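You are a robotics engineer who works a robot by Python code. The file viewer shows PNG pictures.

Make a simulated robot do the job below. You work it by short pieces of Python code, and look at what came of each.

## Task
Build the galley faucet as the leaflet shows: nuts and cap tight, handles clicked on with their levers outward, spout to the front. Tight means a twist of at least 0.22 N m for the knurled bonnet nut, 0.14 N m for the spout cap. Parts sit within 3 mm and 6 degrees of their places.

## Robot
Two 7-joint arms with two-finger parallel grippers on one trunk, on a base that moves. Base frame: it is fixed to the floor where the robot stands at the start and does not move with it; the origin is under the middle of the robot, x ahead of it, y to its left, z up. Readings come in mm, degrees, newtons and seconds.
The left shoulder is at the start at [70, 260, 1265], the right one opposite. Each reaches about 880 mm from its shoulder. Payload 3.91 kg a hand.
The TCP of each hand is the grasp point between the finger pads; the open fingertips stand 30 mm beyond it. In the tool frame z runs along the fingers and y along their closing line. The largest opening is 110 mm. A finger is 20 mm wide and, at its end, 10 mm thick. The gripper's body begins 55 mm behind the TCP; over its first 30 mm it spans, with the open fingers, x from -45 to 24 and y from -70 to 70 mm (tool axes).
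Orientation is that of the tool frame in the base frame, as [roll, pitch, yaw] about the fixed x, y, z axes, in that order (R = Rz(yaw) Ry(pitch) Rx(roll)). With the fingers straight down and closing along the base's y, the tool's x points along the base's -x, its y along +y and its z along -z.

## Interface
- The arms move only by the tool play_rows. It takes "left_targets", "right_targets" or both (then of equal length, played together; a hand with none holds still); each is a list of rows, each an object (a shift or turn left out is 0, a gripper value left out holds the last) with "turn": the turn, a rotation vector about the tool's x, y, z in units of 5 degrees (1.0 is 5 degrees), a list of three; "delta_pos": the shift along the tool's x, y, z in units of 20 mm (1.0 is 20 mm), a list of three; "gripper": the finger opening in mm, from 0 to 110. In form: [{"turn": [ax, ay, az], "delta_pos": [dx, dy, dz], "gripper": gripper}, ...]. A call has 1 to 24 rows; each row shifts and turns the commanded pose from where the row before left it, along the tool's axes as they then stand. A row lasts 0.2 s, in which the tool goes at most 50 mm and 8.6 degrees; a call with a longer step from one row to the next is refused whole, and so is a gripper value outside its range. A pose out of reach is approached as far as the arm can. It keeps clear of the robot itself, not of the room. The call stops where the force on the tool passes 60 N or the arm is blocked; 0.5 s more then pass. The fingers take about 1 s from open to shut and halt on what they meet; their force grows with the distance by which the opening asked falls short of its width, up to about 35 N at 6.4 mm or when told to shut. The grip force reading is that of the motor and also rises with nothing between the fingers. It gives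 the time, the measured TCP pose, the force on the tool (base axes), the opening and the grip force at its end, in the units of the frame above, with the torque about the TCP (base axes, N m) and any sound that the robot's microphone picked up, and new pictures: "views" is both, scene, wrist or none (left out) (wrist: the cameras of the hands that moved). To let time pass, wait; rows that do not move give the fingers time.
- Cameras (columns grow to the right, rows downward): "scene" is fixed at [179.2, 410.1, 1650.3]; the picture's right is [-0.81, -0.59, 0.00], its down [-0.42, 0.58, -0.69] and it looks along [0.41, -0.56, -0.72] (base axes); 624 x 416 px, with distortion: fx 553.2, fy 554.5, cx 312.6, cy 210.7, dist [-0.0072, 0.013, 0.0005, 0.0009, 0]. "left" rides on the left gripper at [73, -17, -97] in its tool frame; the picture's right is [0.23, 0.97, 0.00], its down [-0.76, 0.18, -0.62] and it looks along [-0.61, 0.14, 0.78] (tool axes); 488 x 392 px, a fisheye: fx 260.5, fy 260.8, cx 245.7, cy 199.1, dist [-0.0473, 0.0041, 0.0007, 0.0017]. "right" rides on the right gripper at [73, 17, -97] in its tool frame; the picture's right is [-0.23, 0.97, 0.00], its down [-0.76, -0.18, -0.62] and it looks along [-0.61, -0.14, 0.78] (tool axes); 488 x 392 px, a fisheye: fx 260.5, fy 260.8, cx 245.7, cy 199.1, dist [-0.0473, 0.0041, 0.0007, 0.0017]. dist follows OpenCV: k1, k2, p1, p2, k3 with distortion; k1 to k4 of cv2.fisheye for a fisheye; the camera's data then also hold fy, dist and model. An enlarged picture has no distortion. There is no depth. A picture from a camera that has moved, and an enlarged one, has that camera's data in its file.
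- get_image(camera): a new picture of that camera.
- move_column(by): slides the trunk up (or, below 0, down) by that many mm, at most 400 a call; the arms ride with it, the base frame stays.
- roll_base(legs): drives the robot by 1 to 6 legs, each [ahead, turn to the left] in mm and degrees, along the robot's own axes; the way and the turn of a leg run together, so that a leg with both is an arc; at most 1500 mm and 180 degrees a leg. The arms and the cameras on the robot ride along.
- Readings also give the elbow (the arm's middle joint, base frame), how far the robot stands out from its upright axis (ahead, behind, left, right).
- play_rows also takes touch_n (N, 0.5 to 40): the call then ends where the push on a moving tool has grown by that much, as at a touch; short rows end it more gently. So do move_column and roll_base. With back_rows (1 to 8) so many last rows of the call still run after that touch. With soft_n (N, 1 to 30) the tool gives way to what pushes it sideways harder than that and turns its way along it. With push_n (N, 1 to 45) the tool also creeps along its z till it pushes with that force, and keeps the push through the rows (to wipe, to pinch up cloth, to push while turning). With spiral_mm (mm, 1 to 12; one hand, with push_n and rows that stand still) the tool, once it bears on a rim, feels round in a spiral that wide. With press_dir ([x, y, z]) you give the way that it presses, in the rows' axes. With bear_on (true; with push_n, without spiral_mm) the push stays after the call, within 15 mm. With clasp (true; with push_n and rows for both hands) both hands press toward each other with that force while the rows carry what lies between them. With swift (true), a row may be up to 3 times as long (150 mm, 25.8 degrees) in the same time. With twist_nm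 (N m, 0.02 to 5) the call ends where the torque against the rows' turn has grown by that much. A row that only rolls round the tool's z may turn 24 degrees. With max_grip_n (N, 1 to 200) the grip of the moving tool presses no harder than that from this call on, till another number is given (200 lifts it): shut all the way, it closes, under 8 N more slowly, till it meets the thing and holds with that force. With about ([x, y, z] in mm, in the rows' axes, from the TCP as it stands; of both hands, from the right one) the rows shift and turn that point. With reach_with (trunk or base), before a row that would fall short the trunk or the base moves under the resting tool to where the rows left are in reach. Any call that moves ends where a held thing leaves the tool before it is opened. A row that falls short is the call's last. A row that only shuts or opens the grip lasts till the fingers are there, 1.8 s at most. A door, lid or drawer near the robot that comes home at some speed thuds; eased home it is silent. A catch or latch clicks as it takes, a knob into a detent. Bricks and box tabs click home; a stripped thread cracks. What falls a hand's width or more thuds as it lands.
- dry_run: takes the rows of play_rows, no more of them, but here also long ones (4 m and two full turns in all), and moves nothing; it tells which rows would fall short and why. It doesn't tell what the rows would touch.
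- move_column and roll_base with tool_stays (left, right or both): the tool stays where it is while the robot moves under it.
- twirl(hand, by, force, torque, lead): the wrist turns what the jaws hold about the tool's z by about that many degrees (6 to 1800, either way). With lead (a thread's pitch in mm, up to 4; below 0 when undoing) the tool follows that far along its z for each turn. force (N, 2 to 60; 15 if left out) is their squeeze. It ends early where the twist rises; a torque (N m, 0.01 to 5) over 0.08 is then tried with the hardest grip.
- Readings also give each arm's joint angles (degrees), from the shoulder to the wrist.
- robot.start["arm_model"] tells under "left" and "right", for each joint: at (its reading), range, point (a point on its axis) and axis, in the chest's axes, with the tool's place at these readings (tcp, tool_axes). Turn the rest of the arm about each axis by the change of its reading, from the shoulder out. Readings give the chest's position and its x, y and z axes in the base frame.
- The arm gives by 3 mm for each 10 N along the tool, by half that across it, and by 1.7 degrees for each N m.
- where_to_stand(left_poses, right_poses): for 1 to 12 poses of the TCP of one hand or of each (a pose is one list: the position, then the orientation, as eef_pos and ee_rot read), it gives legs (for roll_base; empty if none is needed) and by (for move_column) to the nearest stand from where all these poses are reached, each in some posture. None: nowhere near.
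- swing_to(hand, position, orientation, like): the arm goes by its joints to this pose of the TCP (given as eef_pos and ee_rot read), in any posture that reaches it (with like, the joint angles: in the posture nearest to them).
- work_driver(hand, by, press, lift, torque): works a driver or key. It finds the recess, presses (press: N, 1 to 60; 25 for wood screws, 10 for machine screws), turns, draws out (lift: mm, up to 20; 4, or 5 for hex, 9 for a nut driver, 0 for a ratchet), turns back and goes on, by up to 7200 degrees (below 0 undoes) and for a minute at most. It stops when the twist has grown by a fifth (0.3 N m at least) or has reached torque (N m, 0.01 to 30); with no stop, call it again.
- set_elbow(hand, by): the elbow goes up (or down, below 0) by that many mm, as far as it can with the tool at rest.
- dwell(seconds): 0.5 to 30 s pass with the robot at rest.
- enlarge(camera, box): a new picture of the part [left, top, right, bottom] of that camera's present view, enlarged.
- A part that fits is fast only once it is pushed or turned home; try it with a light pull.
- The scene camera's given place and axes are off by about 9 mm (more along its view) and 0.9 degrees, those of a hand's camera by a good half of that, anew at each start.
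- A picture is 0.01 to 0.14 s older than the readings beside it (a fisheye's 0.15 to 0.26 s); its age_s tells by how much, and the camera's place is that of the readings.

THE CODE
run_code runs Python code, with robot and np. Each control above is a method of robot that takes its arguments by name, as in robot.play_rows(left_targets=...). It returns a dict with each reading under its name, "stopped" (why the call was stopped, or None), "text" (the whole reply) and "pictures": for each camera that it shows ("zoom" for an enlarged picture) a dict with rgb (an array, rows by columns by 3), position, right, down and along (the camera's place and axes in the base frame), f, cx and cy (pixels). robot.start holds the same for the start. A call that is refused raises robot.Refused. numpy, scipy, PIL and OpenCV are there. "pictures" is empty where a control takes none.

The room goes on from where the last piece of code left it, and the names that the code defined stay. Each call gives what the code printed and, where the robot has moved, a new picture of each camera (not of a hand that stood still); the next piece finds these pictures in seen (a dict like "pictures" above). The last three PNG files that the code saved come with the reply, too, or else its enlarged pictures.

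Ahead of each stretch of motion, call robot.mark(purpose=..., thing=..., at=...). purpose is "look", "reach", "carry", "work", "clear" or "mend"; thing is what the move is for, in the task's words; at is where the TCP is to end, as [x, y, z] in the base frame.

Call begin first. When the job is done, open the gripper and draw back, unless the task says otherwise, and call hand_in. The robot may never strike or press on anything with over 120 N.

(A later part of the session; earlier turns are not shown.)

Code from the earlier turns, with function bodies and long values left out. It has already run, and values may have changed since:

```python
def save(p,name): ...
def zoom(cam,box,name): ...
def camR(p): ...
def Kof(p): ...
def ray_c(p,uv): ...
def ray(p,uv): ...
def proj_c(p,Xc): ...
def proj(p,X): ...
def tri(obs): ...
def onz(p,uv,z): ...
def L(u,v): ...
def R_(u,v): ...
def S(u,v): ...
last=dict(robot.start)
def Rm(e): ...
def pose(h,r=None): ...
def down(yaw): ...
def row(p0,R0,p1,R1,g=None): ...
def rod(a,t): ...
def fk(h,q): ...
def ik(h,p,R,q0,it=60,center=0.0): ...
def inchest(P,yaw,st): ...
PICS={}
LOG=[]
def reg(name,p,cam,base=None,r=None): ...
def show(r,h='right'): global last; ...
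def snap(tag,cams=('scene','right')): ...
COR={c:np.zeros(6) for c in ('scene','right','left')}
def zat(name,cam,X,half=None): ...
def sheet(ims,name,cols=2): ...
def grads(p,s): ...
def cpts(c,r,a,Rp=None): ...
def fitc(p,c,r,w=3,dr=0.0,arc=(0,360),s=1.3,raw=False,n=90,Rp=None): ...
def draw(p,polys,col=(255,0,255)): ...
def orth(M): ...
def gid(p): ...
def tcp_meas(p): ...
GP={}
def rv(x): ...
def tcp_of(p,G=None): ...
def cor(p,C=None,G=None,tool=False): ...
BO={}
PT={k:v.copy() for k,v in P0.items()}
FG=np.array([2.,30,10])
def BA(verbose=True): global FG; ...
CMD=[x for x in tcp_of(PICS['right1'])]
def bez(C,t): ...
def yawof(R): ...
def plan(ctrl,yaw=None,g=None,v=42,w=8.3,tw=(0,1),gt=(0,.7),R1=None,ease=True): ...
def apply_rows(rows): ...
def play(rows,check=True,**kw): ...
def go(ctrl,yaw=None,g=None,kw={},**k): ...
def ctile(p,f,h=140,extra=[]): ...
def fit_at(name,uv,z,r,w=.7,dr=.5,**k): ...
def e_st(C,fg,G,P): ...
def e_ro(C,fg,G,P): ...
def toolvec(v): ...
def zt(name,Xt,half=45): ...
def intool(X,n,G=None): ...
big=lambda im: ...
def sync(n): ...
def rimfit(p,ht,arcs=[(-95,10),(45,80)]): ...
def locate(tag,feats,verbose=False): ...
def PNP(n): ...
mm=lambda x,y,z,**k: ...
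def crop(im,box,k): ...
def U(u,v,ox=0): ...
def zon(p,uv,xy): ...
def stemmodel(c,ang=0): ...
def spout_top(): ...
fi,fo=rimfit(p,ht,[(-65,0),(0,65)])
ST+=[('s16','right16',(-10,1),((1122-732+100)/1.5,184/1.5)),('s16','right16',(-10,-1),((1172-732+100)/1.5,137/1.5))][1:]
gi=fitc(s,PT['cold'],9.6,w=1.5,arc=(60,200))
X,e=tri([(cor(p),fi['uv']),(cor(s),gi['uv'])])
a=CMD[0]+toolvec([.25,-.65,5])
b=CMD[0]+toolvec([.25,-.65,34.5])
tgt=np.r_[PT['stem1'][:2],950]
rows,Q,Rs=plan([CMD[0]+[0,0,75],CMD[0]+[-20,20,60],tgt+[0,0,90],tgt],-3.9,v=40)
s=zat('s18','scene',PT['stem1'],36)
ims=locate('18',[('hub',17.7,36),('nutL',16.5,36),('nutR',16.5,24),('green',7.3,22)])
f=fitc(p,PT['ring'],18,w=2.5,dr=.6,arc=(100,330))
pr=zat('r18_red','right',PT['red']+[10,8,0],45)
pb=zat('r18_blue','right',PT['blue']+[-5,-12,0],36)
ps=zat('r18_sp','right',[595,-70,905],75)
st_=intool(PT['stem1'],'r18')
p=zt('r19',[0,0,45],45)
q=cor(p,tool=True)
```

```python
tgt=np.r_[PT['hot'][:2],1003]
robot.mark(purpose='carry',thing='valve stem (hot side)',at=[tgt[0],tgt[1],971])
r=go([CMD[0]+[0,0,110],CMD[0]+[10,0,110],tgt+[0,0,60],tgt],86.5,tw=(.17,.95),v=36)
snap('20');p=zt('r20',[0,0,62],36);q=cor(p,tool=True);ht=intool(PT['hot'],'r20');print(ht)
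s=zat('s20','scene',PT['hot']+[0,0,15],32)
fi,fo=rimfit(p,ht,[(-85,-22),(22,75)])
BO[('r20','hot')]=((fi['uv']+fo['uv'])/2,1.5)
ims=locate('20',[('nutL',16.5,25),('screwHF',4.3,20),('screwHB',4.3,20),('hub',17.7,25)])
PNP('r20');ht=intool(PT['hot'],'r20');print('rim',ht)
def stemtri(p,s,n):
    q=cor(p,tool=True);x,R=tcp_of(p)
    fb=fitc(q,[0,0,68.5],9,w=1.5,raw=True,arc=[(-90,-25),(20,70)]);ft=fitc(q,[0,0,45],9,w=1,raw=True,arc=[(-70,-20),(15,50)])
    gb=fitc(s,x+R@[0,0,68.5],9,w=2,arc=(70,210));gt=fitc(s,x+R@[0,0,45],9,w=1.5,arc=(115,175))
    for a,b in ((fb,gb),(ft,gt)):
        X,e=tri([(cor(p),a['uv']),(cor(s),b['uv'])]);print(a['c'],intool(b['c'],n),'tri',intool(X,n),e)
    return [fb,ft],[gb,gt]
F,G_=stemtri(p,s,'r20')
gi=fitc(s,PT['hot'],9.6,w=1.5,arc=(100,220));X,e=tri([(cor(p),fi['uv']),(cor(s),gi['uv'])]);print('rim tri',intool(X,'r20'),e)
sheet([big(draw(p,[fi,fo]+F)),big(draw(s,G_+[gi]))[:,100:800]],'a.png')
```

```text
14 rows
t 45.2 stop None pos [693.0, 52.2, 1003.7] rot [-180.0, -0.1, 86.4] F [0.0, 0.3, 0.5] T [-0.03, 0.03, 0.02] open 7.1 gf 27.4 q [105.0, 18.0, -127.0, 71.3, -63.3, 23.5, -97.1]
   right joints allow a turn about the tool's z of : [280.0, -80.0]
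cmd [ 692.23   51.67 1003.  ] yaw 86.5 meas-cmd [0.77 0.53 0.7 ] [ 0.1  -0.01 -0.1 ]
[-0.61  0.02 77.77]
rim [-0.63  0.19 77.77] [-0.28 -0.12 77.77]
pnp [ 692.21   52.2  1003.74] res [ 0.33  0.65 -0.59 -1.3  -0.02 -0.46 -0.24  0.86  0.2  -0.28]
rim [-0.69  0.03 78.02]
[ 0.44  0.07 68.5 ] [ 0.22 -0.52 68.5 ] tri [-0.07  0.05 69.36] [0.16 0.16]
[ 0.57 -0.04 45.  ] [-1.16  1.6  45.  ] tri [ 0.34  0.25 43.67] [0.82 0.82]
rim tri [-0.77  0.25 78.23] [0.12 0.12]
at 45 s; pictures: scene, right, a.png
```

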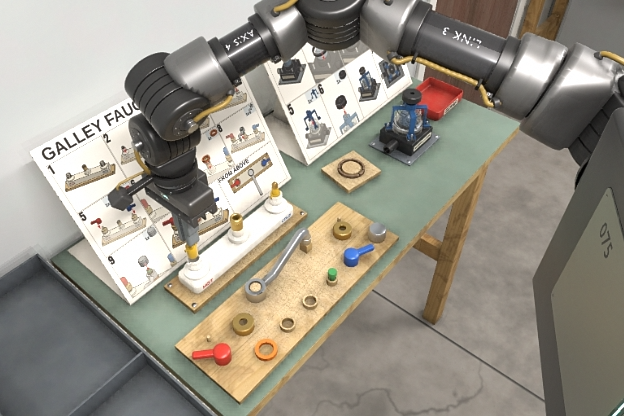

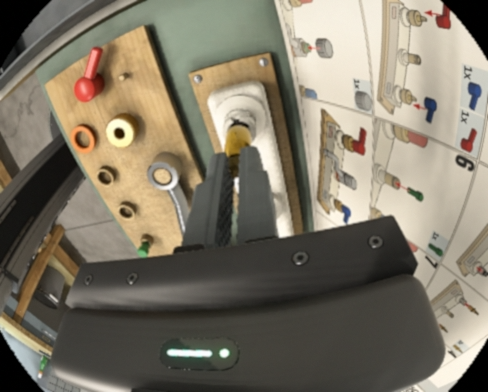

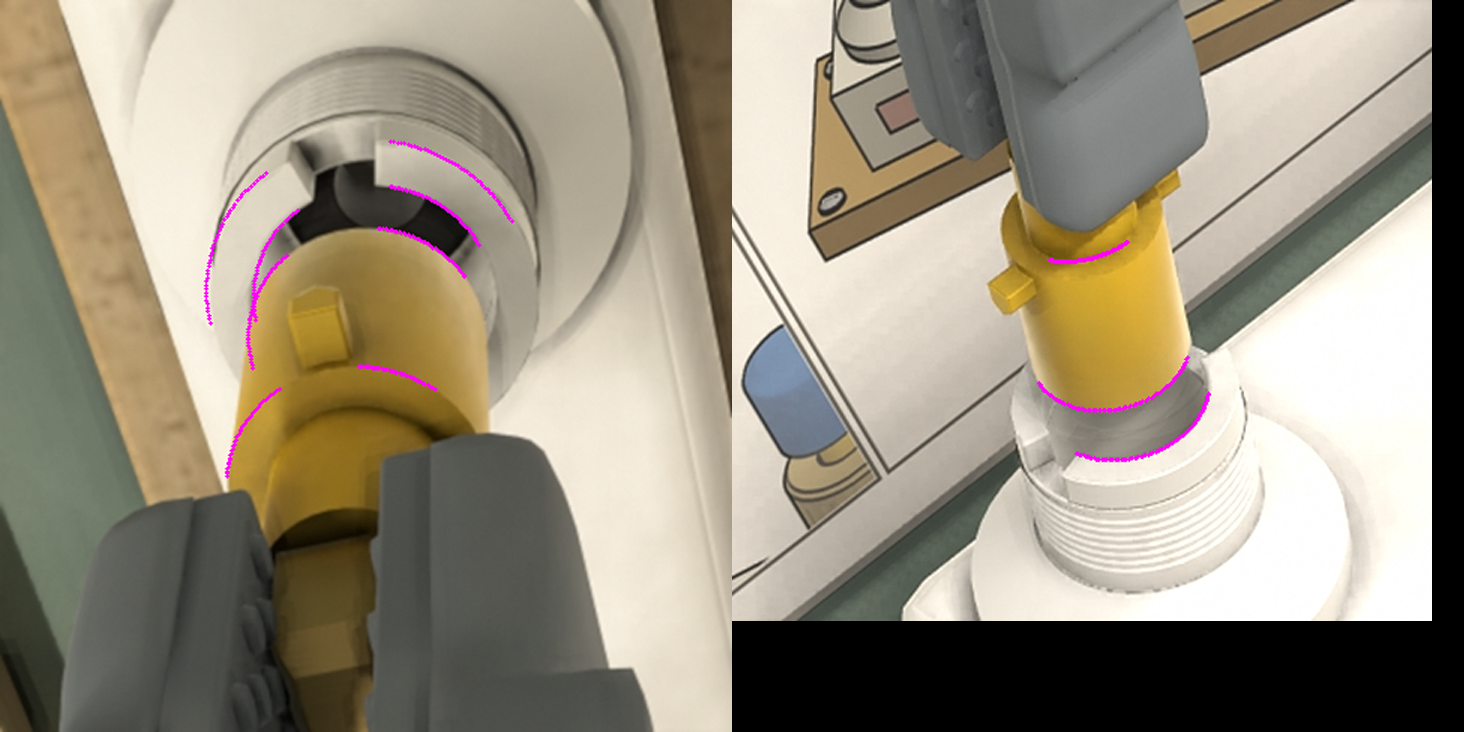

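```python
sync('r20')
a=CMD[0]+toolvec([-.8,.05,5]);b=CMD[0]+toolvec([-.8,.05,34.3])
r=go([a,a,b],v=6,kw=dict(touch_n=6))
snap('21');p=zt('r21',[0,0,45],36);s=zat('s21','scene',PT['hot']+[0,0,8],30);s2=zat('s21c','scene',PT['cold']+[0,0,8],28)
sheet([big(p['rgb']),big(s['rgb'])[:,100:800]],'a.png');sheet([s2],'b.png',1)
```

```text
8 rows
t 47.0 stop None pos [693.0, 50.6, 971.6] rot [179.8, -0.2, 86.4] F [-0.2, 0.1, 2.2] T [0.04, -0.1, 0.03] open 7.1 gf 26.9 q [101.7, 17.8, -127.4, 69.9, -61.1, 21.5, -97.1]
   right joints allow a turn about the tool's z of : [280.0, -80.0]
cmd [692.21  51.4  969.44] yaw 86.5 meas-cmd [ 0.79 -0.8   2.16] [ 0.19 -0.21 -0.1 ]
at 47 s; pictures: scene, right, a.png, b.png
```

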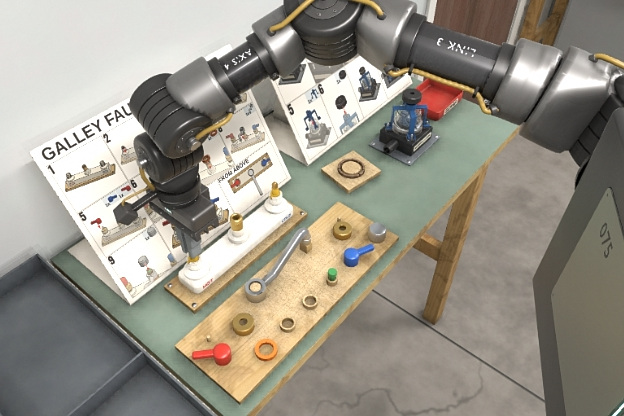

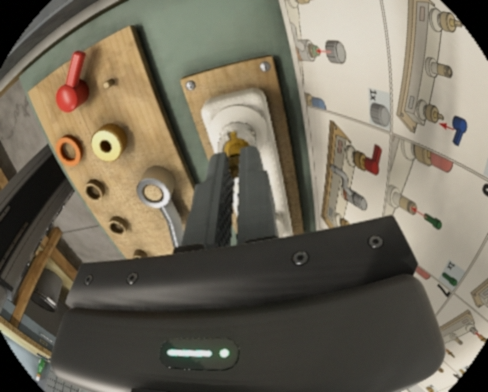

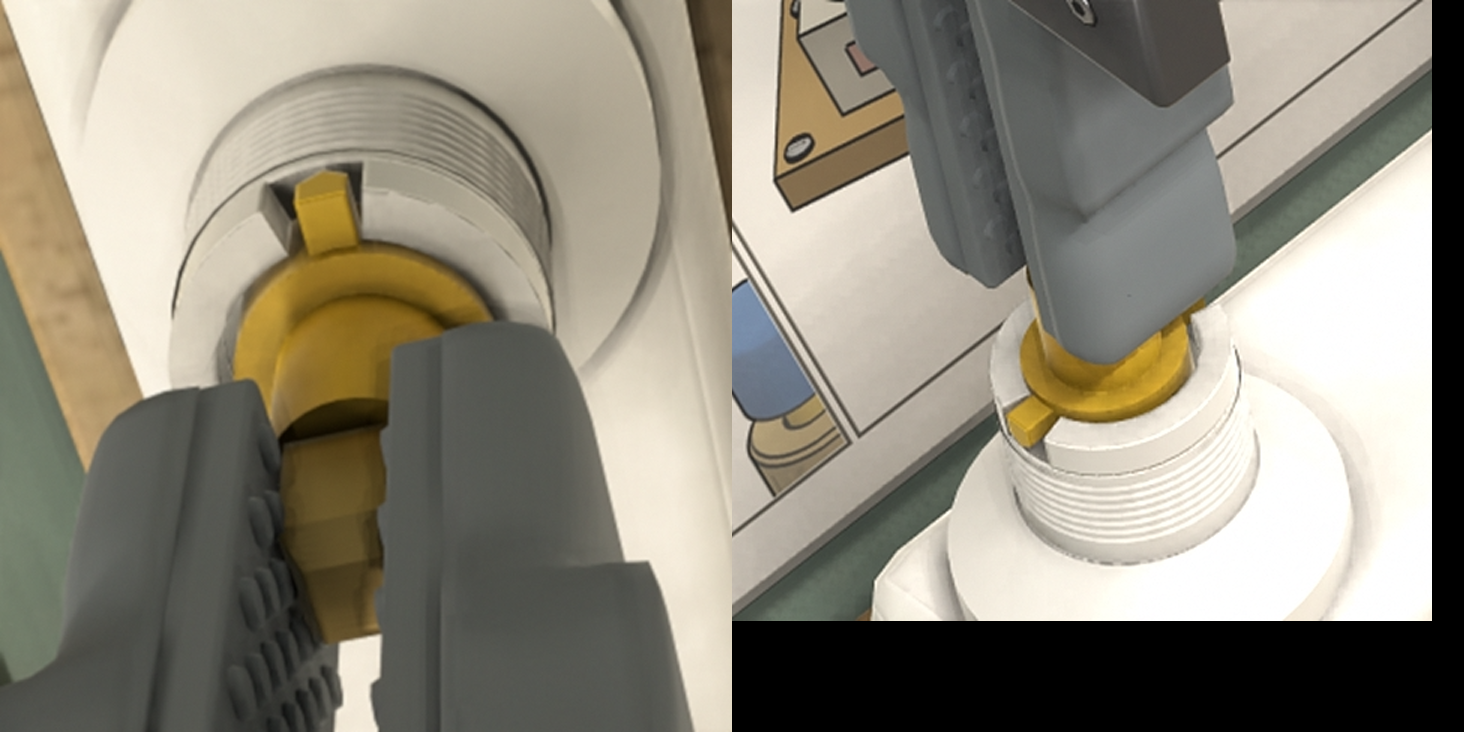

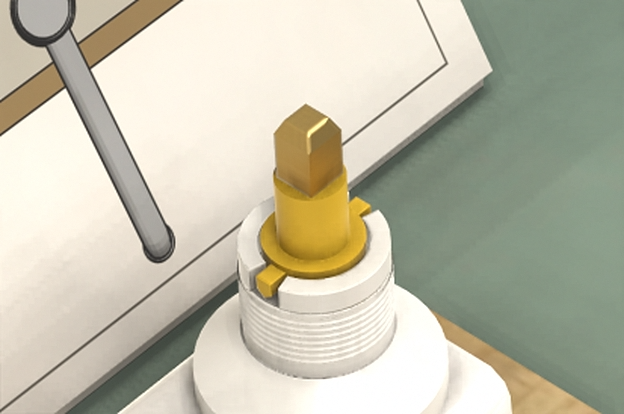

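```python
robot.mark(purpose='clear',thing='valve stem (hot side)',at=(CMD[0]+[0,0,25]).tolist())
r=play([{'gripper':24}],check=False)
tgt=np.r_[PT['nutL'][:2],916]
robot.mark(purpose='reach',thing='bonnet nut (hot side)',at=[tgt[0],tgt[1],894])
rows,Q,Rs=plan([CMD[0]+[0,0,70],CMD[0]+[-30,5,55],tgt+[0,0,90],tgt],135,52,v=36,tw=(.2,1),gt=(.1,.7));print(Q)
r=play(rows)
snap('22');p=zat('r22','right',PT['nutL'],50);f=fitc(p,PT['nutL'],16.5,w=3);BO[('r22','nutL')]=(f['uv'],1.5)
p2=zat('r22_red','right',PT['red']+[10,8,0],50)
s=zat('s22','scene',PT['nutL']+[0,0,10],36)
print(intool(f['c'],'r22'))
sheet([draw(p,[f]),draw(p2,[proj(cor(p2),PT['red'])]),s],'a.png',3)
```

```text
t 48.0 stop None pos [694.4, 51.0, 970.0] rot [-179.8, 0.0, 86.3] F [0.9, 0.2, -0.4] T [-0.02, -0.02, -0.01] open 23.7 gf 0.1 q [101.5, 17.5, -127.6, 69.4, -61.2, 22.0, -97.3]
   left_mean force : [0.12, 0.01, -0.02]
   right_mean force : [0.23, 0.03, 0.93]
   right joints allow a turn about the tool's z of : [280.0, -80.0]
cmd [692.21  51.4  969.44] yaw 86.5 meas-cmd [ 2.19 -0.4   0.56] [ 0.01  0.2  -0.2 ]
[[ 691.49   51.53  984.89]
 [ 679.27   53.73 1012.23]
 [ 646.89   59.87 1014.89]
 [ 616.24   65.83 1001.63]
 [ 590.38   70.94  980.25]
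 [ 572.58   74.49  951.65]
 [ 566.77   75.65  928.14]
 [ 566.09   75.79  916.  ]]
t 50.0 stop None pos [566.7, 76.1, 915.7] rot [180.0, 0.1, 134.9] F [0.2, 0.6, 0.7] T [0.0, 0.02, 0.0] open 52.1 gf 0.1 q [100.1, 16.0, -128.2, 95.4, -54.1, 6.5, -121.7]
   right joints allow a turn about the tool's z of : [300.0, -50.0]
cmd [566.09  75.79 916.  ] yaw 135.0 meas-cmd [ 0.61  0.31 -0.3 ] [-0.07 -0.07 -0.1 ]
[ 0.72 -0.92 38.33]
at 50 s; pictures: scene, right, a.png
```

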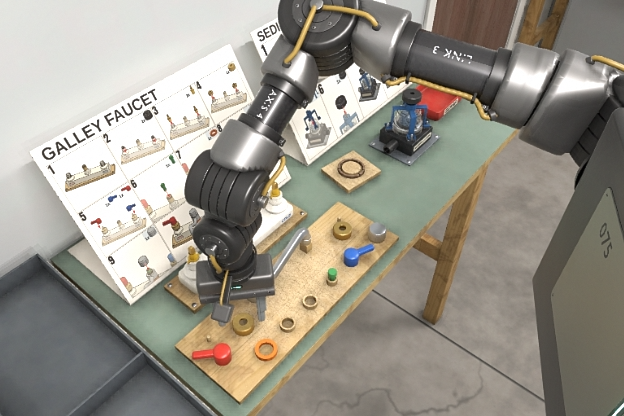

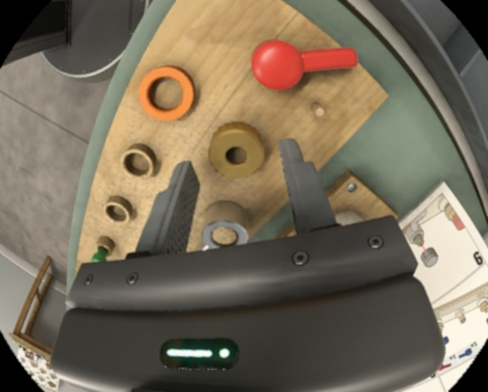

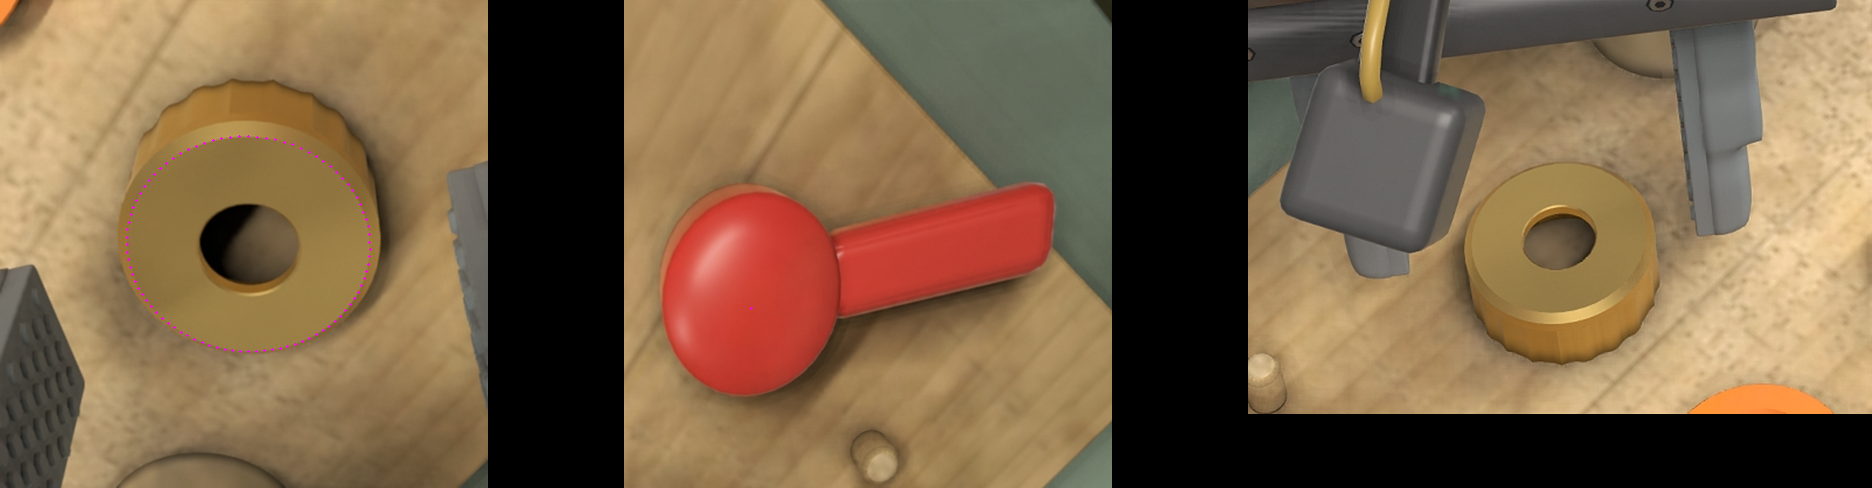

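```python
ST+=[('s22','right22',(10,-1),(1697-1248,235)),('s22','right22',(10,1),(1408-1248,274))]
g=fitc(s,PT['nutL'],16.5,w=2);BO[('s22','nutL')]=(g['uv'],1)
p3=zat('r22_ring','right',PT['ring'],40);f3=fitc(p3,PT['ring'],17.95,w=2.5,arc=(160,400));BO[('r22_ring','ring')]=(f3['uv'],2)
ims=locate('22',[('screwHF',4.3,20)])
BO[('r22_red','red')]=(np.array([751-624,294.]),3);BO[('r18_red','red')]=(np.array([354,313.]),4);BO[('r18_blue','blue')]=(np.array([637-488,283.]),4)
BO.pop(('right0','red'))
BA();nt=intool(PT['nutL'],'r22');print(nt,e_st(COR,FG,GP,PT)[-4:],PT['nutL'],PT['red'],PT['blue'])
sync('r22')
r=go([CMD[0]+toolvec([nt[0],nt[1],8]),CMD[0]+toolvec([nt[0],nt[1],nt[2]-17.5])],v=10)
r=play([{'gripper':0}],check=False,max_grip_n=25)
snap('23');p=zt('r23',[0,0,20],55);q=cor(p,tool=True);f=fitc(q,[0,0,17.5],16.5,w=2,dr=.3,raw=True,arc=[(-50,40),(140,250)]);print(f['c'],f['r'])
fh=fitc(q,f['c'],6.9,w=1,dr=.4,raw=True);print(fh['c'],fh['r'])
sheet([draw(p,[f,fh]),zat('s23','scene',PT['nutL'],36)],'a.png')
```

```text
cost 80.3 n 459 {'scene': array([-4.79, -2.97, -4.05,  0.21, -0.02, -0.48]), 'right': array([ 5.21,  0.7 , -9.51, -0.04, -0.24,  0.5 ]), 'left': array([ 0.57,  0.03,  0.67, -0.29, -0.04, -0.05])} FG [ 0.88 30.09  9.79]
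right cam in tool [  77.35   23.59 -105.18]
 out r5_stems green [-0.75  2.65]
[ 0.53 -1.01 38.66] [ 0.06  0.46  0.36 -0.52] [566.1   75.84 877.28] [554.76 138.97 883.82] [ 500.11 -144.94  883.85]
3 rows
t 51.0 stop None pos [566.0, 75.6, 894.7] rot [180.0, 0.1, 134.9] F [0.0, -0.4, 0.1] T [-0.01, 0.01, 0.0] open 52.1 gf 0.1 q [97.6, 15.4, -128.9, 93.6, -52.9, 5.0, -122.4]
   right joints allow a turn about the tool's z of : [300.0, -50.0]
cmd [566.09  75.9  894.78] yaw 135.0 meas-cmd [-0.09 -0.3  -0.08] [-0.07 -0.07 -0.1 ]
t 52.6 stop None pos [565.5, 75.2, 894.9] rot [180.0, 0.1, 134.9] F [0.3, -0.2, -0.6] T [0.02, -0.03, 0.02] open 34.7 gf 23.2 q [97.6, 15.5, -128.9, 93.8, -53.0, 4.9, -122.3]
   left_mean force : [0.25, 0.0, 0.15]
   right_mean force : [-0.01, -0.11, 0.37]
   right joints allow a turn about the tool's z of : [300.0, -50.0]
cmd [566.09  75.9  894.78] yaw 135.0 meas-cmd [-0.59 -0.7   0.12] [-0.07 -0.07 -0.1 ]
[-0.87 -0.26 17.5 ] 16.608750551976
[-0.69 -0.06 17.5 ] 6.915710800079176
at 53 s; pictures: scene, right, a.png
```

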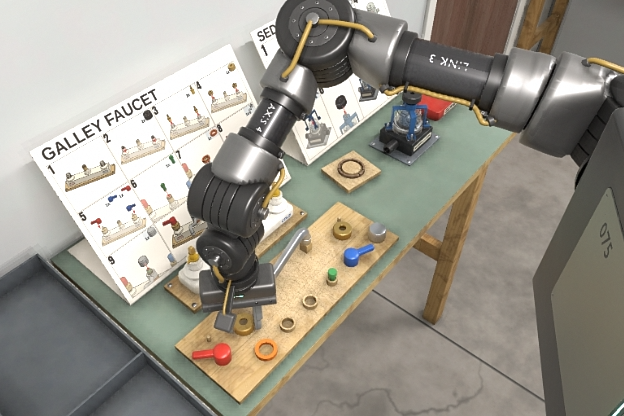

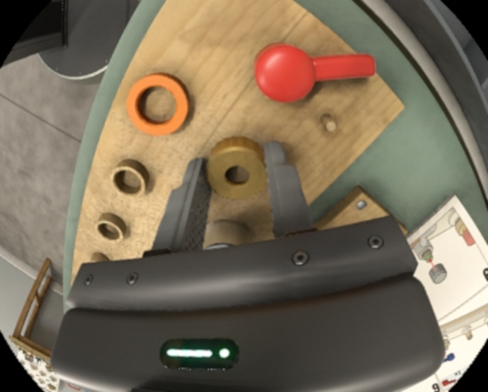

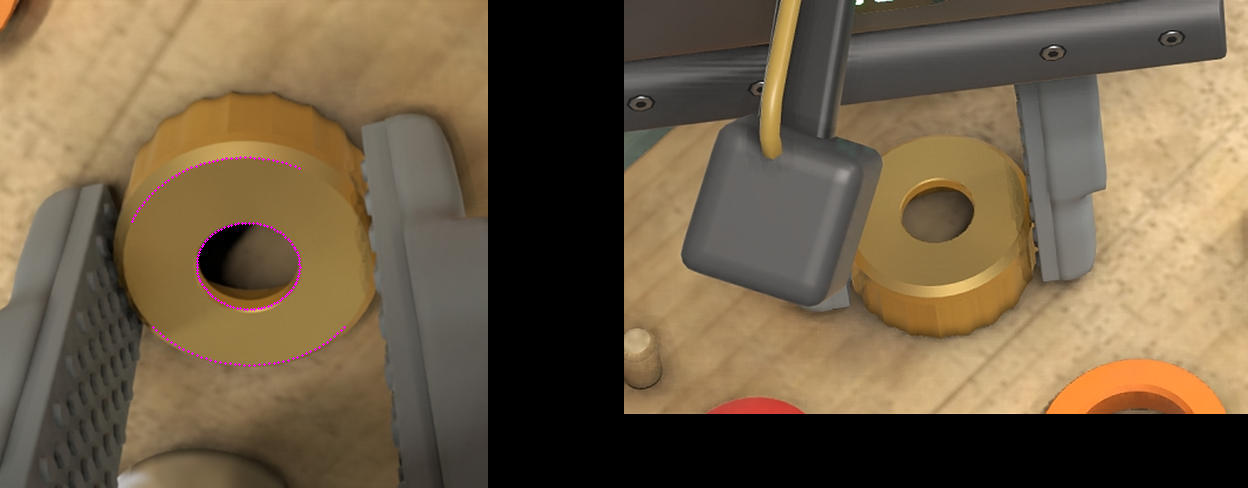

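```python
tgt=np.r_[PT['hot'][:2],994]
robot.mark(purpose='carry',thing='bonnet nut (hot side)',at=[tgt[0],tgt[1],952])
rows,Q,Rs=plan([CMD[0]+[0,0,120],tgt+[-10,0,45],tgt],v=36);print(Q)
r=play(rows)
snap('24');p=zt('r24',[0,0,45],55);q=cor(p,tool=True);ht=intool(PT['hot'],'r24');print(ht)
s=zat('s24','scene',PT['hot']+[0,0,22],36)
ims=locate('24',[('screwHF',4.3,20),('screwHB',4.3,20),('hub',17.7,28)])
PNP('r24');ht=intool(PT['hot'],'r24');print('rim',ht)
fo=fitc(q,ht,12.85,w=.8,raw=True,arc=[(-55,15),(50,60)]);print(fo['c'])
f=fitc(q,[0,0,16.6],16.5,w=2,raw=True,arc=[(-50,40),(140,250)]);print('nut',f['c'])
sheet([big(draw(p,[fo,f])),big(s['rgb'])[:,100:800]],'a.png')
```

```text
[[ 566.72   75.77  909.78]
 [ 572.19   74.64  939.23]
 [ 585.58   71.89  969.19]
 [ 606.88   67.56  993.9 ]
 [ 634.77   61.99 1010.39]
 [ 666.63   55.86 1014.62]
 [ 687.06   52.34 1004.47]
 [ 692.19   51.79  994.  ]]
t 54.6 stop None pos [693.1, 52.6, 994.3] rot [180.0, 0.1, 134.9] F [0.1, 0.2, 0.0] T [0.0, 0.03, -0.01] open 34.7 gf 23.4 q [105.1, 17.2, -129.9, 71.6, -60.3, 24.3, -144.1]
   right joints allow a turn about the tool's z of : [330.0, -30.0]
cmd [692.19  51.79 994.  ] yaw 135.0 meas-cmd [0.91 0.81 0.3 ] [-0.07 -0.07 -0.1 ]
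[ 0.25 -0.41 67.93]
pnp [690.52  51.48 995.02] res [ 0.01 -0.38  0.06 -0.31 -0.39  0.92]
rim [-0.88  1.48 69.39]
[-0.53  2.23 69.39]
nut [-0.4  -0.43 16.6 ]
at 55 s; pictures: scene, right, a.png
```

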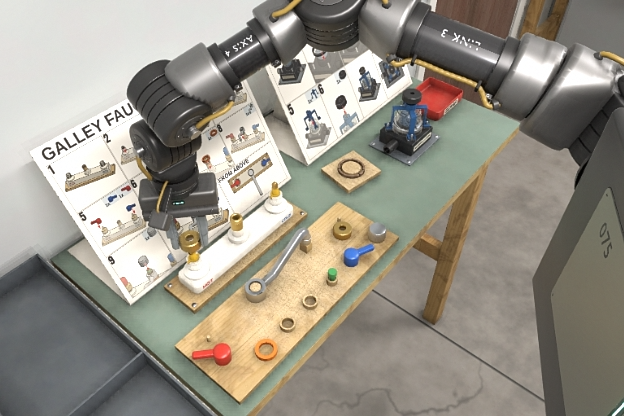

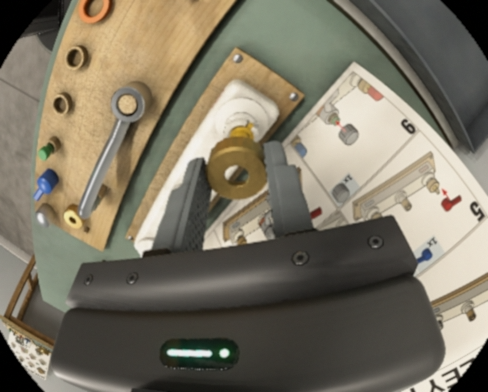

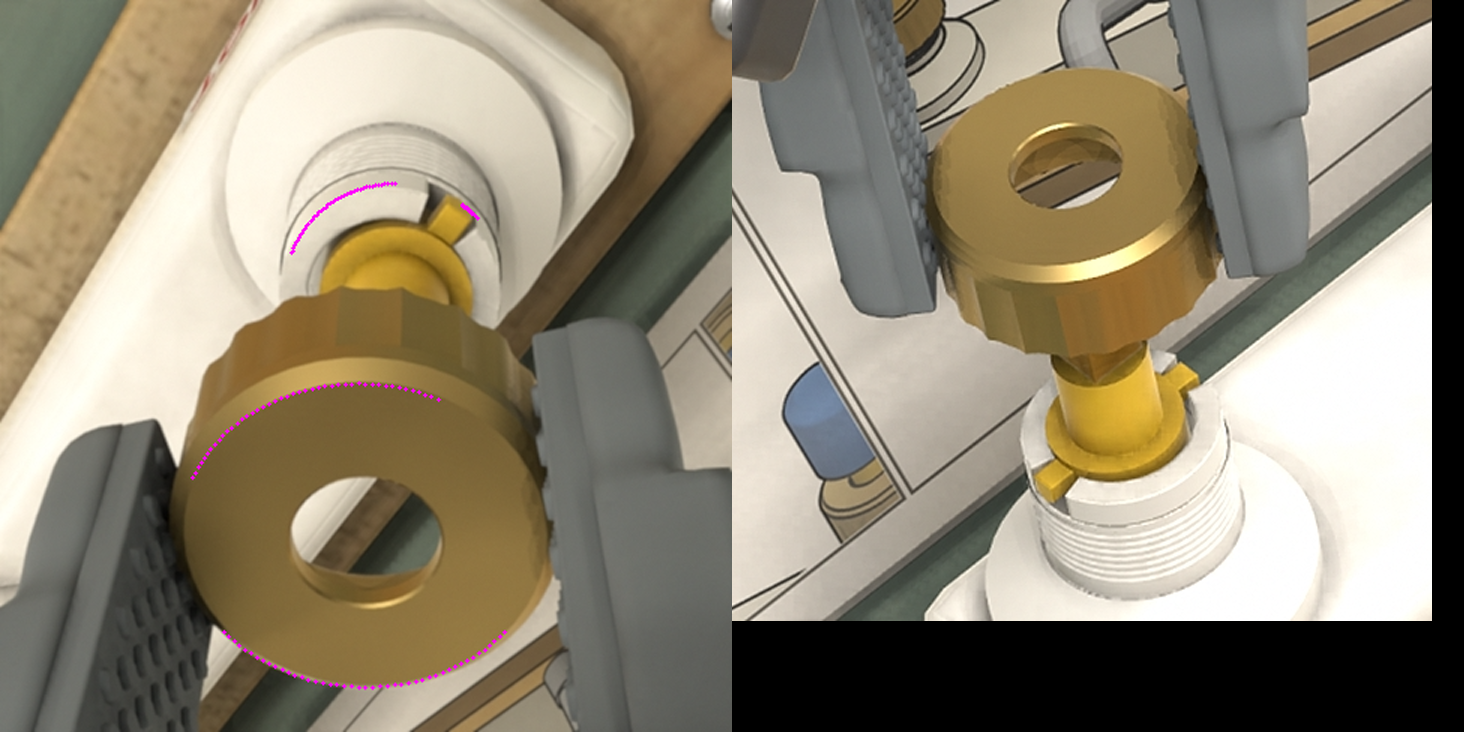

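```python
x,R=tcp_of(p)
g=fitc(s,x+R@[0,0,16.6],16.5,w=2.5);X,e=tri([(cor(p),f['uv']),(cor(s),g['uv'])]);print('nut',intool(g['c'],'r24'),intool(X,'r24'),e)
fs=fitc(q,ht-[0,0,1.2],9,w=1.5,raw=True,arc=[(-75,25),(55,85)]);print('stem',fs['c'])
fo=fitc(q,ht,12.85,w=1,raw=True,arc=(-85,15));print('rim',fo['c'])
gs=fitc(s,PT['hot']+[0,0,1.2],9,w=1,arc=(100,200));print('stem in scene',gs['c'],intool(gs['c'],'r24'))
sheet([big(draw(p,[fo,fs])),big(draw(s,[g,gs]))[:,100:800]],'a.png')
```

```text
nut [ 0.33  0.66 16.6 ] [ 0.36  0.18 16.01] [0.56 0.56]
stem [-0.01  1.92 68.19]
rim [-0.66  1.01 69.39]
stem in scene [690.96  52.76 926.83] [ 0.68  1.29 68.19]
at 55 s; pictures: a.png
```

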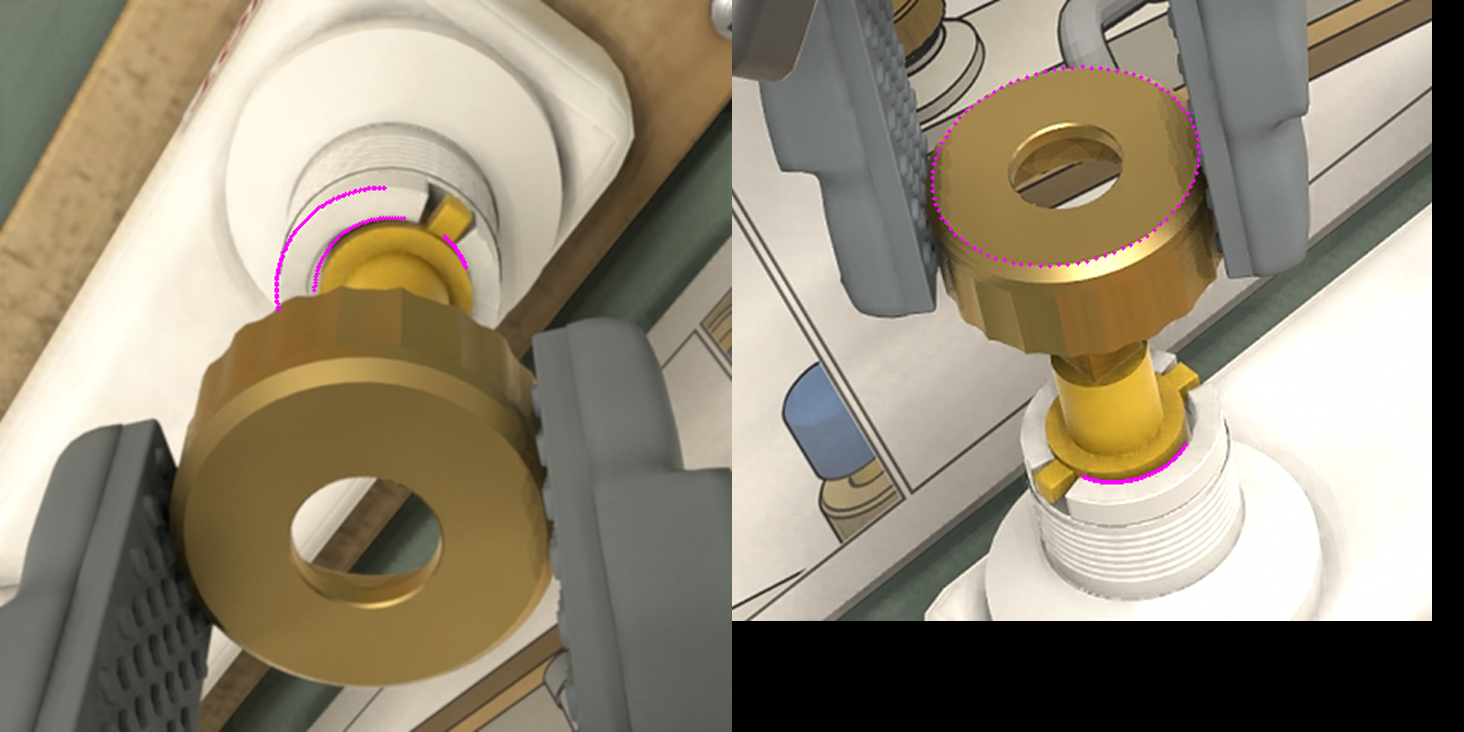

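```python
sync('r24')
a=CMD[0]+toolvec([-.6,1.4,6]);b=CMD[0]+toolvec([-.6,1.4,50])
r=go([a,a,b],v=6,kw=dict(touch_n=4))
snap('25');p=zt('r25',[0,0,25],55);s=zat('s25','scene',PT['hot']+[0,0,5],36)
ims=locate('25',[('screwHF',4.3,20),('screwHB',4.3,20),('hub',17.7,28)])
PNP('r25');ht=intool(PT['hot'],'r25');print('rim',ht)
sheet([big(p['rgb']),big(s['rgb'])[:,100:800]],'a.png')
```

```text
10 rows
t 57.1 stop stopped in row 9 (right hand): the force on the tool changed by as much as was asked; the commanded pose now lies on the row's line, as far along as the tool got pos [694.7, 52.2, 956.1] rot [180.0, 0.1, 134.9] F [-0.5, -0.5, -0.5] T [-0.02, -0.02, 0.01] open 34.7 gf 23.2 q [101.1, 16.5, -130.6, 69.2, -57.9, 22.6, -144.4]
   right joints allow a turn about the tool's z of : [330.0, -30.0]
   stopped in row 9 (right hand) : the force on the tool changed by as much as was asked; the commanded pose now lies on the row's line, as far along as the tool got
clock: 57.1
left_eef_pos: [455.4, 485.3, 1107.2]
left_ee_rot: [-180.0, 0.0, -154.9]
left_force: [-0.3, -0.6, 0.4]
left_torque: [-0.01, 0.03, 0.0]
left_opening: 110.0
left_finger_force: 0.0
left_joint angles: [110.4, 24.5, -109.6, 78.1, -83.3, 20.3, 141.6]
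left_elbow: [217.2, 530.6, 1382.6]
right_eef_pos: [694.7, 52.2, 956.1]
right_ee_rot: [180.0, 0.1, 134.9]
right_force: [-0.5, -0.5, -0.5]
right_torque: [-0.02, -0.02, 0.01]
right_opening: 34.7
right_finger_force: 23.2
right_joint angles: [101.1, 16.5, -130.6, 69.2, -57.9, 22.6, -144.4]
right_elbow: [557.3, -125.7, 1318.7]
right joints allow a turn about the tool's z of: [330.0, -30.0]
trunk travel left (down, up): [-780.0, 160.0]
robot x, y, heading: [16.3, 4.6, 25.2]
stands out: [696.0, 284.0, 471.0, 429.0]
chest position: [14.6, 4.4, 1269.4]
chest axes: [[0.9054, 0.4245, 0.0], [-0.4245, 0.9054, -0.0001], [0.0, 0.0001, 1.0]]
stopped in row 9 (right hand): the force on the tool changed by as much as was asked; the commanded pose now lies on the row's line, as far along as the tool got
cmd [691.93  52.05 945.02] yaw 135.0 meas-cmd [ 2.77  0.15 11.08] [-0.07 -0.07 -0.1 ]
pnp [693.41  51.98 957.21] res [ 0.1  -0.42  0.08 -0.36 -0.24  0.88]
rim [ 0.79 -0.98 31.58]
at 57 s; pictures: scene, right, a.png
```

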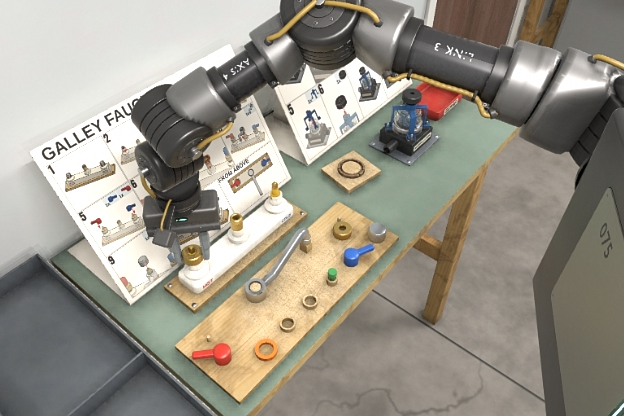

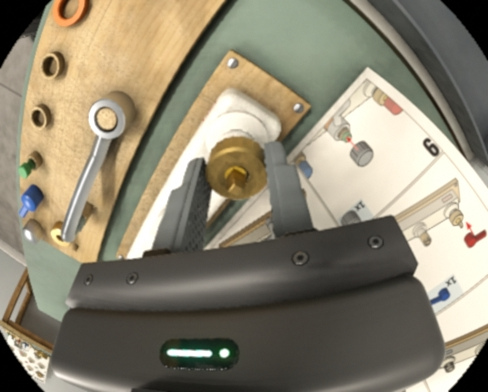

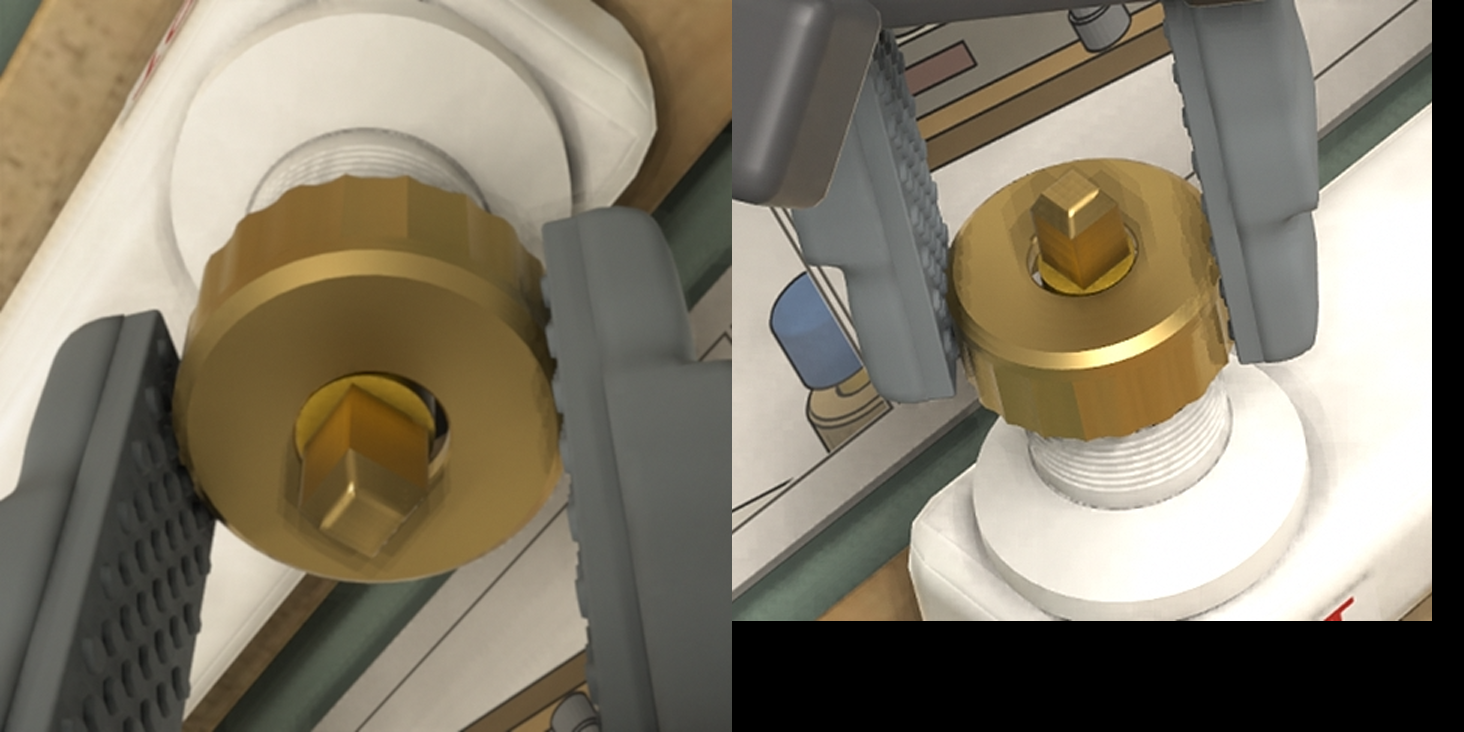

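```python
sync('r25')
r=play([mm(.65,-.8,0),mm(0,0,3),mm(0,0,3),mm(0,0,3),mm(0,0,3)],check=False,touch_n=5)
def look_hot(tag,k='hot'):
    snap(tag);p=zt('r'+tag,[0,0,25],55);s=zat('s'+tag,'scene',PT[k]+[0,0,5],36)
    ims=locate(tag,[('screwHF',4.3,20),('screwHB',4.3,20),('hub',17.7,28)] if k=='hot' else [('screwCF',4.3,20),('cap',15.4,25),('green',7.3,20)])
    PNP('r'+tag);ht=intool(PT[k],'r'+tag);print('rim',ht)
    sheet([big(p['rgb']),big(s['rgb'])[:,100:800]],'a.png');return ht
def show(r,h='right'):
    global last
    last=r;LOG.append({k:v for k,v in r.items() if k!='pictures'})
    print('t',r['clock'],'stop',r['stopped'],'pos',r[h+'_eef_pos'],'rot',r[h+'_ee_rot'],'F',r[h+'_force'],'T',r[h+'_torque'],'open',r[h+'_opening'],'gf',r[h+'_finger_force'],'q7',r[h+'_joint angles'][6])
    for k in r:
        if k not in robot.start and k!='pictures' and not k.startswith(('left','stopped','right joints allow')): print('  ',k,':',r[k])
def play(rows,check=True,**kw):
    if check:
        d=robot.dry_run(right_targets=rows[:24])
        if 'every row is in reach' not in d['text']: print('DRY',d['text']);raise RuntimeError('reach')
    for i in range(0,len(rows),24):
        r=robot.play_rows(right_targets=rows[i:i+24],**kw);apply_rows(rows[i:i+24]);show(r)
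        if r['stopped']: break
    p,R=pose('right');print('cmd',CMD[0],'yaw',round(yawof(CMD[1]),1),'meas-cmd',p-CMD[0],np.degrees((R*CMD[1].inv()).as_rotvec()))
    return r
ht=look_hot('26')
```

```text
t 58.7 stop stopped in row 5 (right hand): the force on the tool changed by as much as was asked; the commanded pose now lies on the row's line, as far along as the tool got pos [692.9, 52.1, 951.9] rot [-179.9, 0.2, 134.8] F [-0.7, -0.5, 0.8] T [-0.05, 0.03, 0.01] open 34.7 gf 23.6 q [100.6, 16.5, -130.6, 69.2, -57.6, 22.1, -144.2]
   right joints allow a turn about the tool's z of : [330.0, -30.0]
   stopped in row 5 (right hand) : the force on the tool changed by as much as was asked; the commanded pose now lies on the row's line, as far along as the tool got
clock: 58.7
left_eef_pos: [455.3, 485.3, 1107.3]
left_ee_rot: [-180.0, 0.0, -154.9]
left_force: [0.1, 0.0, -0.6]
left_torque: [-0.02, 0.01, 0.0]
left_opening: 110.0
left_finger_force: 0.1
left_joint angles: [110.4, 24.5, -109.6, 78.1, -83.3, 20.3, 141.6]
left_elbow: [217.2, 530.6, 1382.6]
right_eef_pos: [692.9, 52.1, 951.9]
right_ee_rot: [-179.9, 0.2, 134.8]
right_force: [-0.7, -0.5, 0.8]
right_torque: [-0.05, 0.03, 0.01]
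right_opening: 34.7
right_finger_force: 23.6
right_joint angles: [100.6, 16.5, -130.6, 69.2, -57.6, 22.1, -144.2]
right_elbow: [560.0, -124.5, 1319.5]
right joints allow a turn about the tool's z of: [330.0, -30.0]
trunk travel left (down, up): [-780.0, 160.0]
robot x, y, heading: [16.3, 4.6, 25.2]
stands out: [695.0, 284.0, 471.0, 429.0]
chest position: [14.5, 4.4, 1269.3]
chest axes: [[0.9054, 0.4245, 0.0], [-0.4245, 0.9054, -0.0001], [-0.0001, 0.0001, 1.0]]
stopped in row 5 (right hand): the force on the tool changed by as much as was asked; the commanded pose now lies on the row's line, as far along as the tool got
cmd [692.38  51.88 945.21] yaw 135.0 meas-cmd [0.52 0.22 6.69] [-0.21 -0.07 -0.2 ]
pnp [692.04  52.05 951.79] res [-0.07  0.22  0.02 -0.11 -0.05 -0.14]
rim [-0.2  -0.04 26.16]
at 59 s; pictures: scene, right, a.png
```

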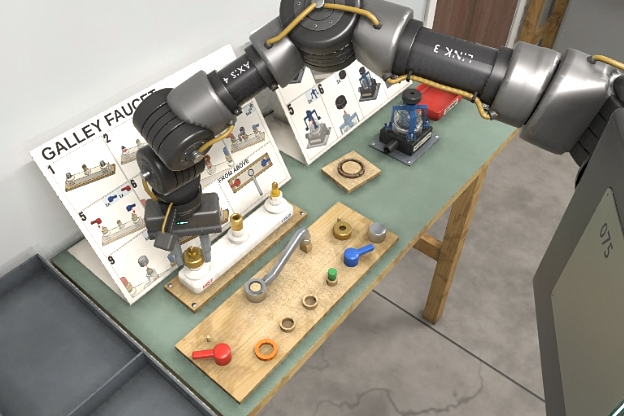

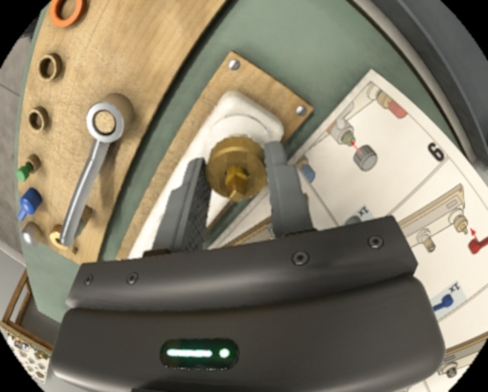

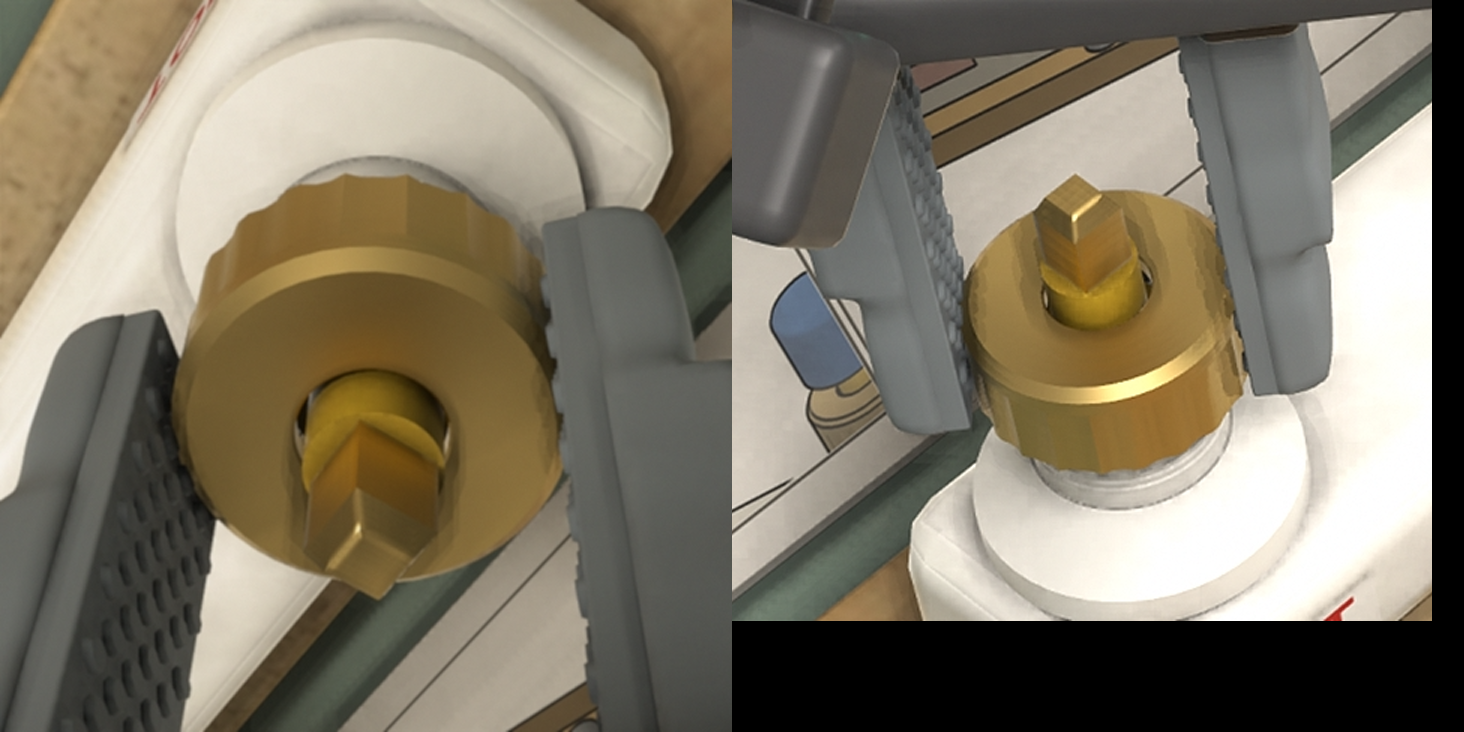

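```python
def toolray(sn,hn,uv):
    x,R=tcp_of(PICS[hn]);o,d=ray(cor(PICS[sn]),uv);return R.T@(o-x),R.T@d
def tri_r(rs):
    A=sum(np.eye(3)-np.outer(d,d) for o,d in rs);b=sum((np.eye(3)-np.outer(d,d))@o for o,d in rs);return np.linalg.solve(A,b)
print('housing centre',tri_r([toolray('scene1','right1',(484,95)),toolray('scene20','right20',(121,198)),toolray('scene8','right8',(336,169)),toolray('scene14','right14',(264,246))]))
print('housing corner',[toolray('scene1','right1',uv)[0]+toolray('scene1','right1',uv)[1]*((30-toolray('scene1','right1',uv)[0][1])/toolray('scene1','right1',uv)[1][1]) for uv in ((501,95),(487,112),(490,80))])
sc=cor(PICS['scene1']);br=onz(sc,(291,180),847);bl=onz(sc,(131,305),847);u=(bl-br)/np.linalg.norm(bl-br)
o,d=ray(sc,(231,44));tr=o+d*((br-o)@u)/(d@u);n=np.cross(u,tr-br);n/=np.linalg.norm(n);print(br,bl,tr,n)
for z in (946,):
    for yaw in (30,10,-10,-30):
        print(yaw,[round(float((br-(np.array([692,52,z])+down(yaw).apply(c)))@n),1) for c in ([110,40,-100],[95,40,-85],[24,70,-55],[-45,70,-55])])
```

```text
housing centre [  78.96   18.14 -115.9 ]
housing corner [array([  95.52,   30.  , -122.97]), array([  87.27,   30.  , -102.12]), array([  81.86,   30.  , -137.65])]
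[ 731.6  -264.92  847.  ] [760.09 153.42 847.  ] [ 877.47 -274.86 1113.57] [ 0.87 -0.06 -0.48]
30 [49.6, 53.3, 75.9, 126.1]
10 [47.2, 52.7, 92.4, 151.1]
-10 [57.0, 62.9, 113.2, 173.3]
-30 [78.0, 82.6, 135.7, 190.0]
at 59 s; pictures: none, as the robot has not moved
```

```python
sync('r26')
robot.mark(purpose='work',thing='bonnet nut (hot side)',at=[692,52,946])
rows=[{'turn':[0,0,a/5]} for a in [10,16]+[20]*10+[14]]
r=play(rows,push_n=4,twist_nm=0.25);print(r['text'][-700:])
snap('27');p=zt('r27',[0,0,25],55);s=zat('s27','scene',PT['hot']+[0,0,5],36)
sheet([big(p['rgb']),big(s['rgb'])[:,100:800]],'a.png');print(tcp_meas(p)[0])
```

```text
t 61.8 stop None pos [691.7, 51.4, 950.4] rot [-179.9, -0.2, -105.4] F [0.1, -2.6, 3.3] T [-0.02, 0.01, 0.02] open 34.7 gf 22.9 q7 78.4
cmd [692.04  52.05 951.79] yaw -105.0 meas-cmd [-0.34 -0.65 -1.39] [-0.22 -0.04 -0.4 ]
0
left_joint angles: [110.4, 24.5, -109.6, 78.1, -83.3, 20.3, 141.6]
left_elbow: [217.2, 530.6, 1382.6]
right_eef_pos: [691.7, 51.4, 950.4]
right_ee_rot: [-179.9, -0.2, -105.4]
right_force: [0.1, -2.6, 3.3]
right_torque: [-0.02, 0.01, 0.02]
right_opening: 34.7
right_finger_force: 22.9
right_joint angles: [85.6, 20.4, -92.1, 58.1, -85.0, -1.7, 78.4]
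right_elbow: [561.2, -142.0, 1235.7]
right joints allow a turn about the tool's z of: [90.0, -270.0]
trunk travel left (down, up): [-780.0, 160.0]
robot x, y, heading: [16.3, 4.6, 25.2]
stands out: [692.0, 284.0, 471.0, 434.0]
chest position: [14.7, 4.1, 1269.4]
chest axes: [[0.9055, 0.4244, 0.0], [-0.4244, 0.9055, 0.0002], [0.0001, -0.0002, 1.0]]
[692.7   51.69 950.15]
at 62 s; pictures: scene, right, a.png
```

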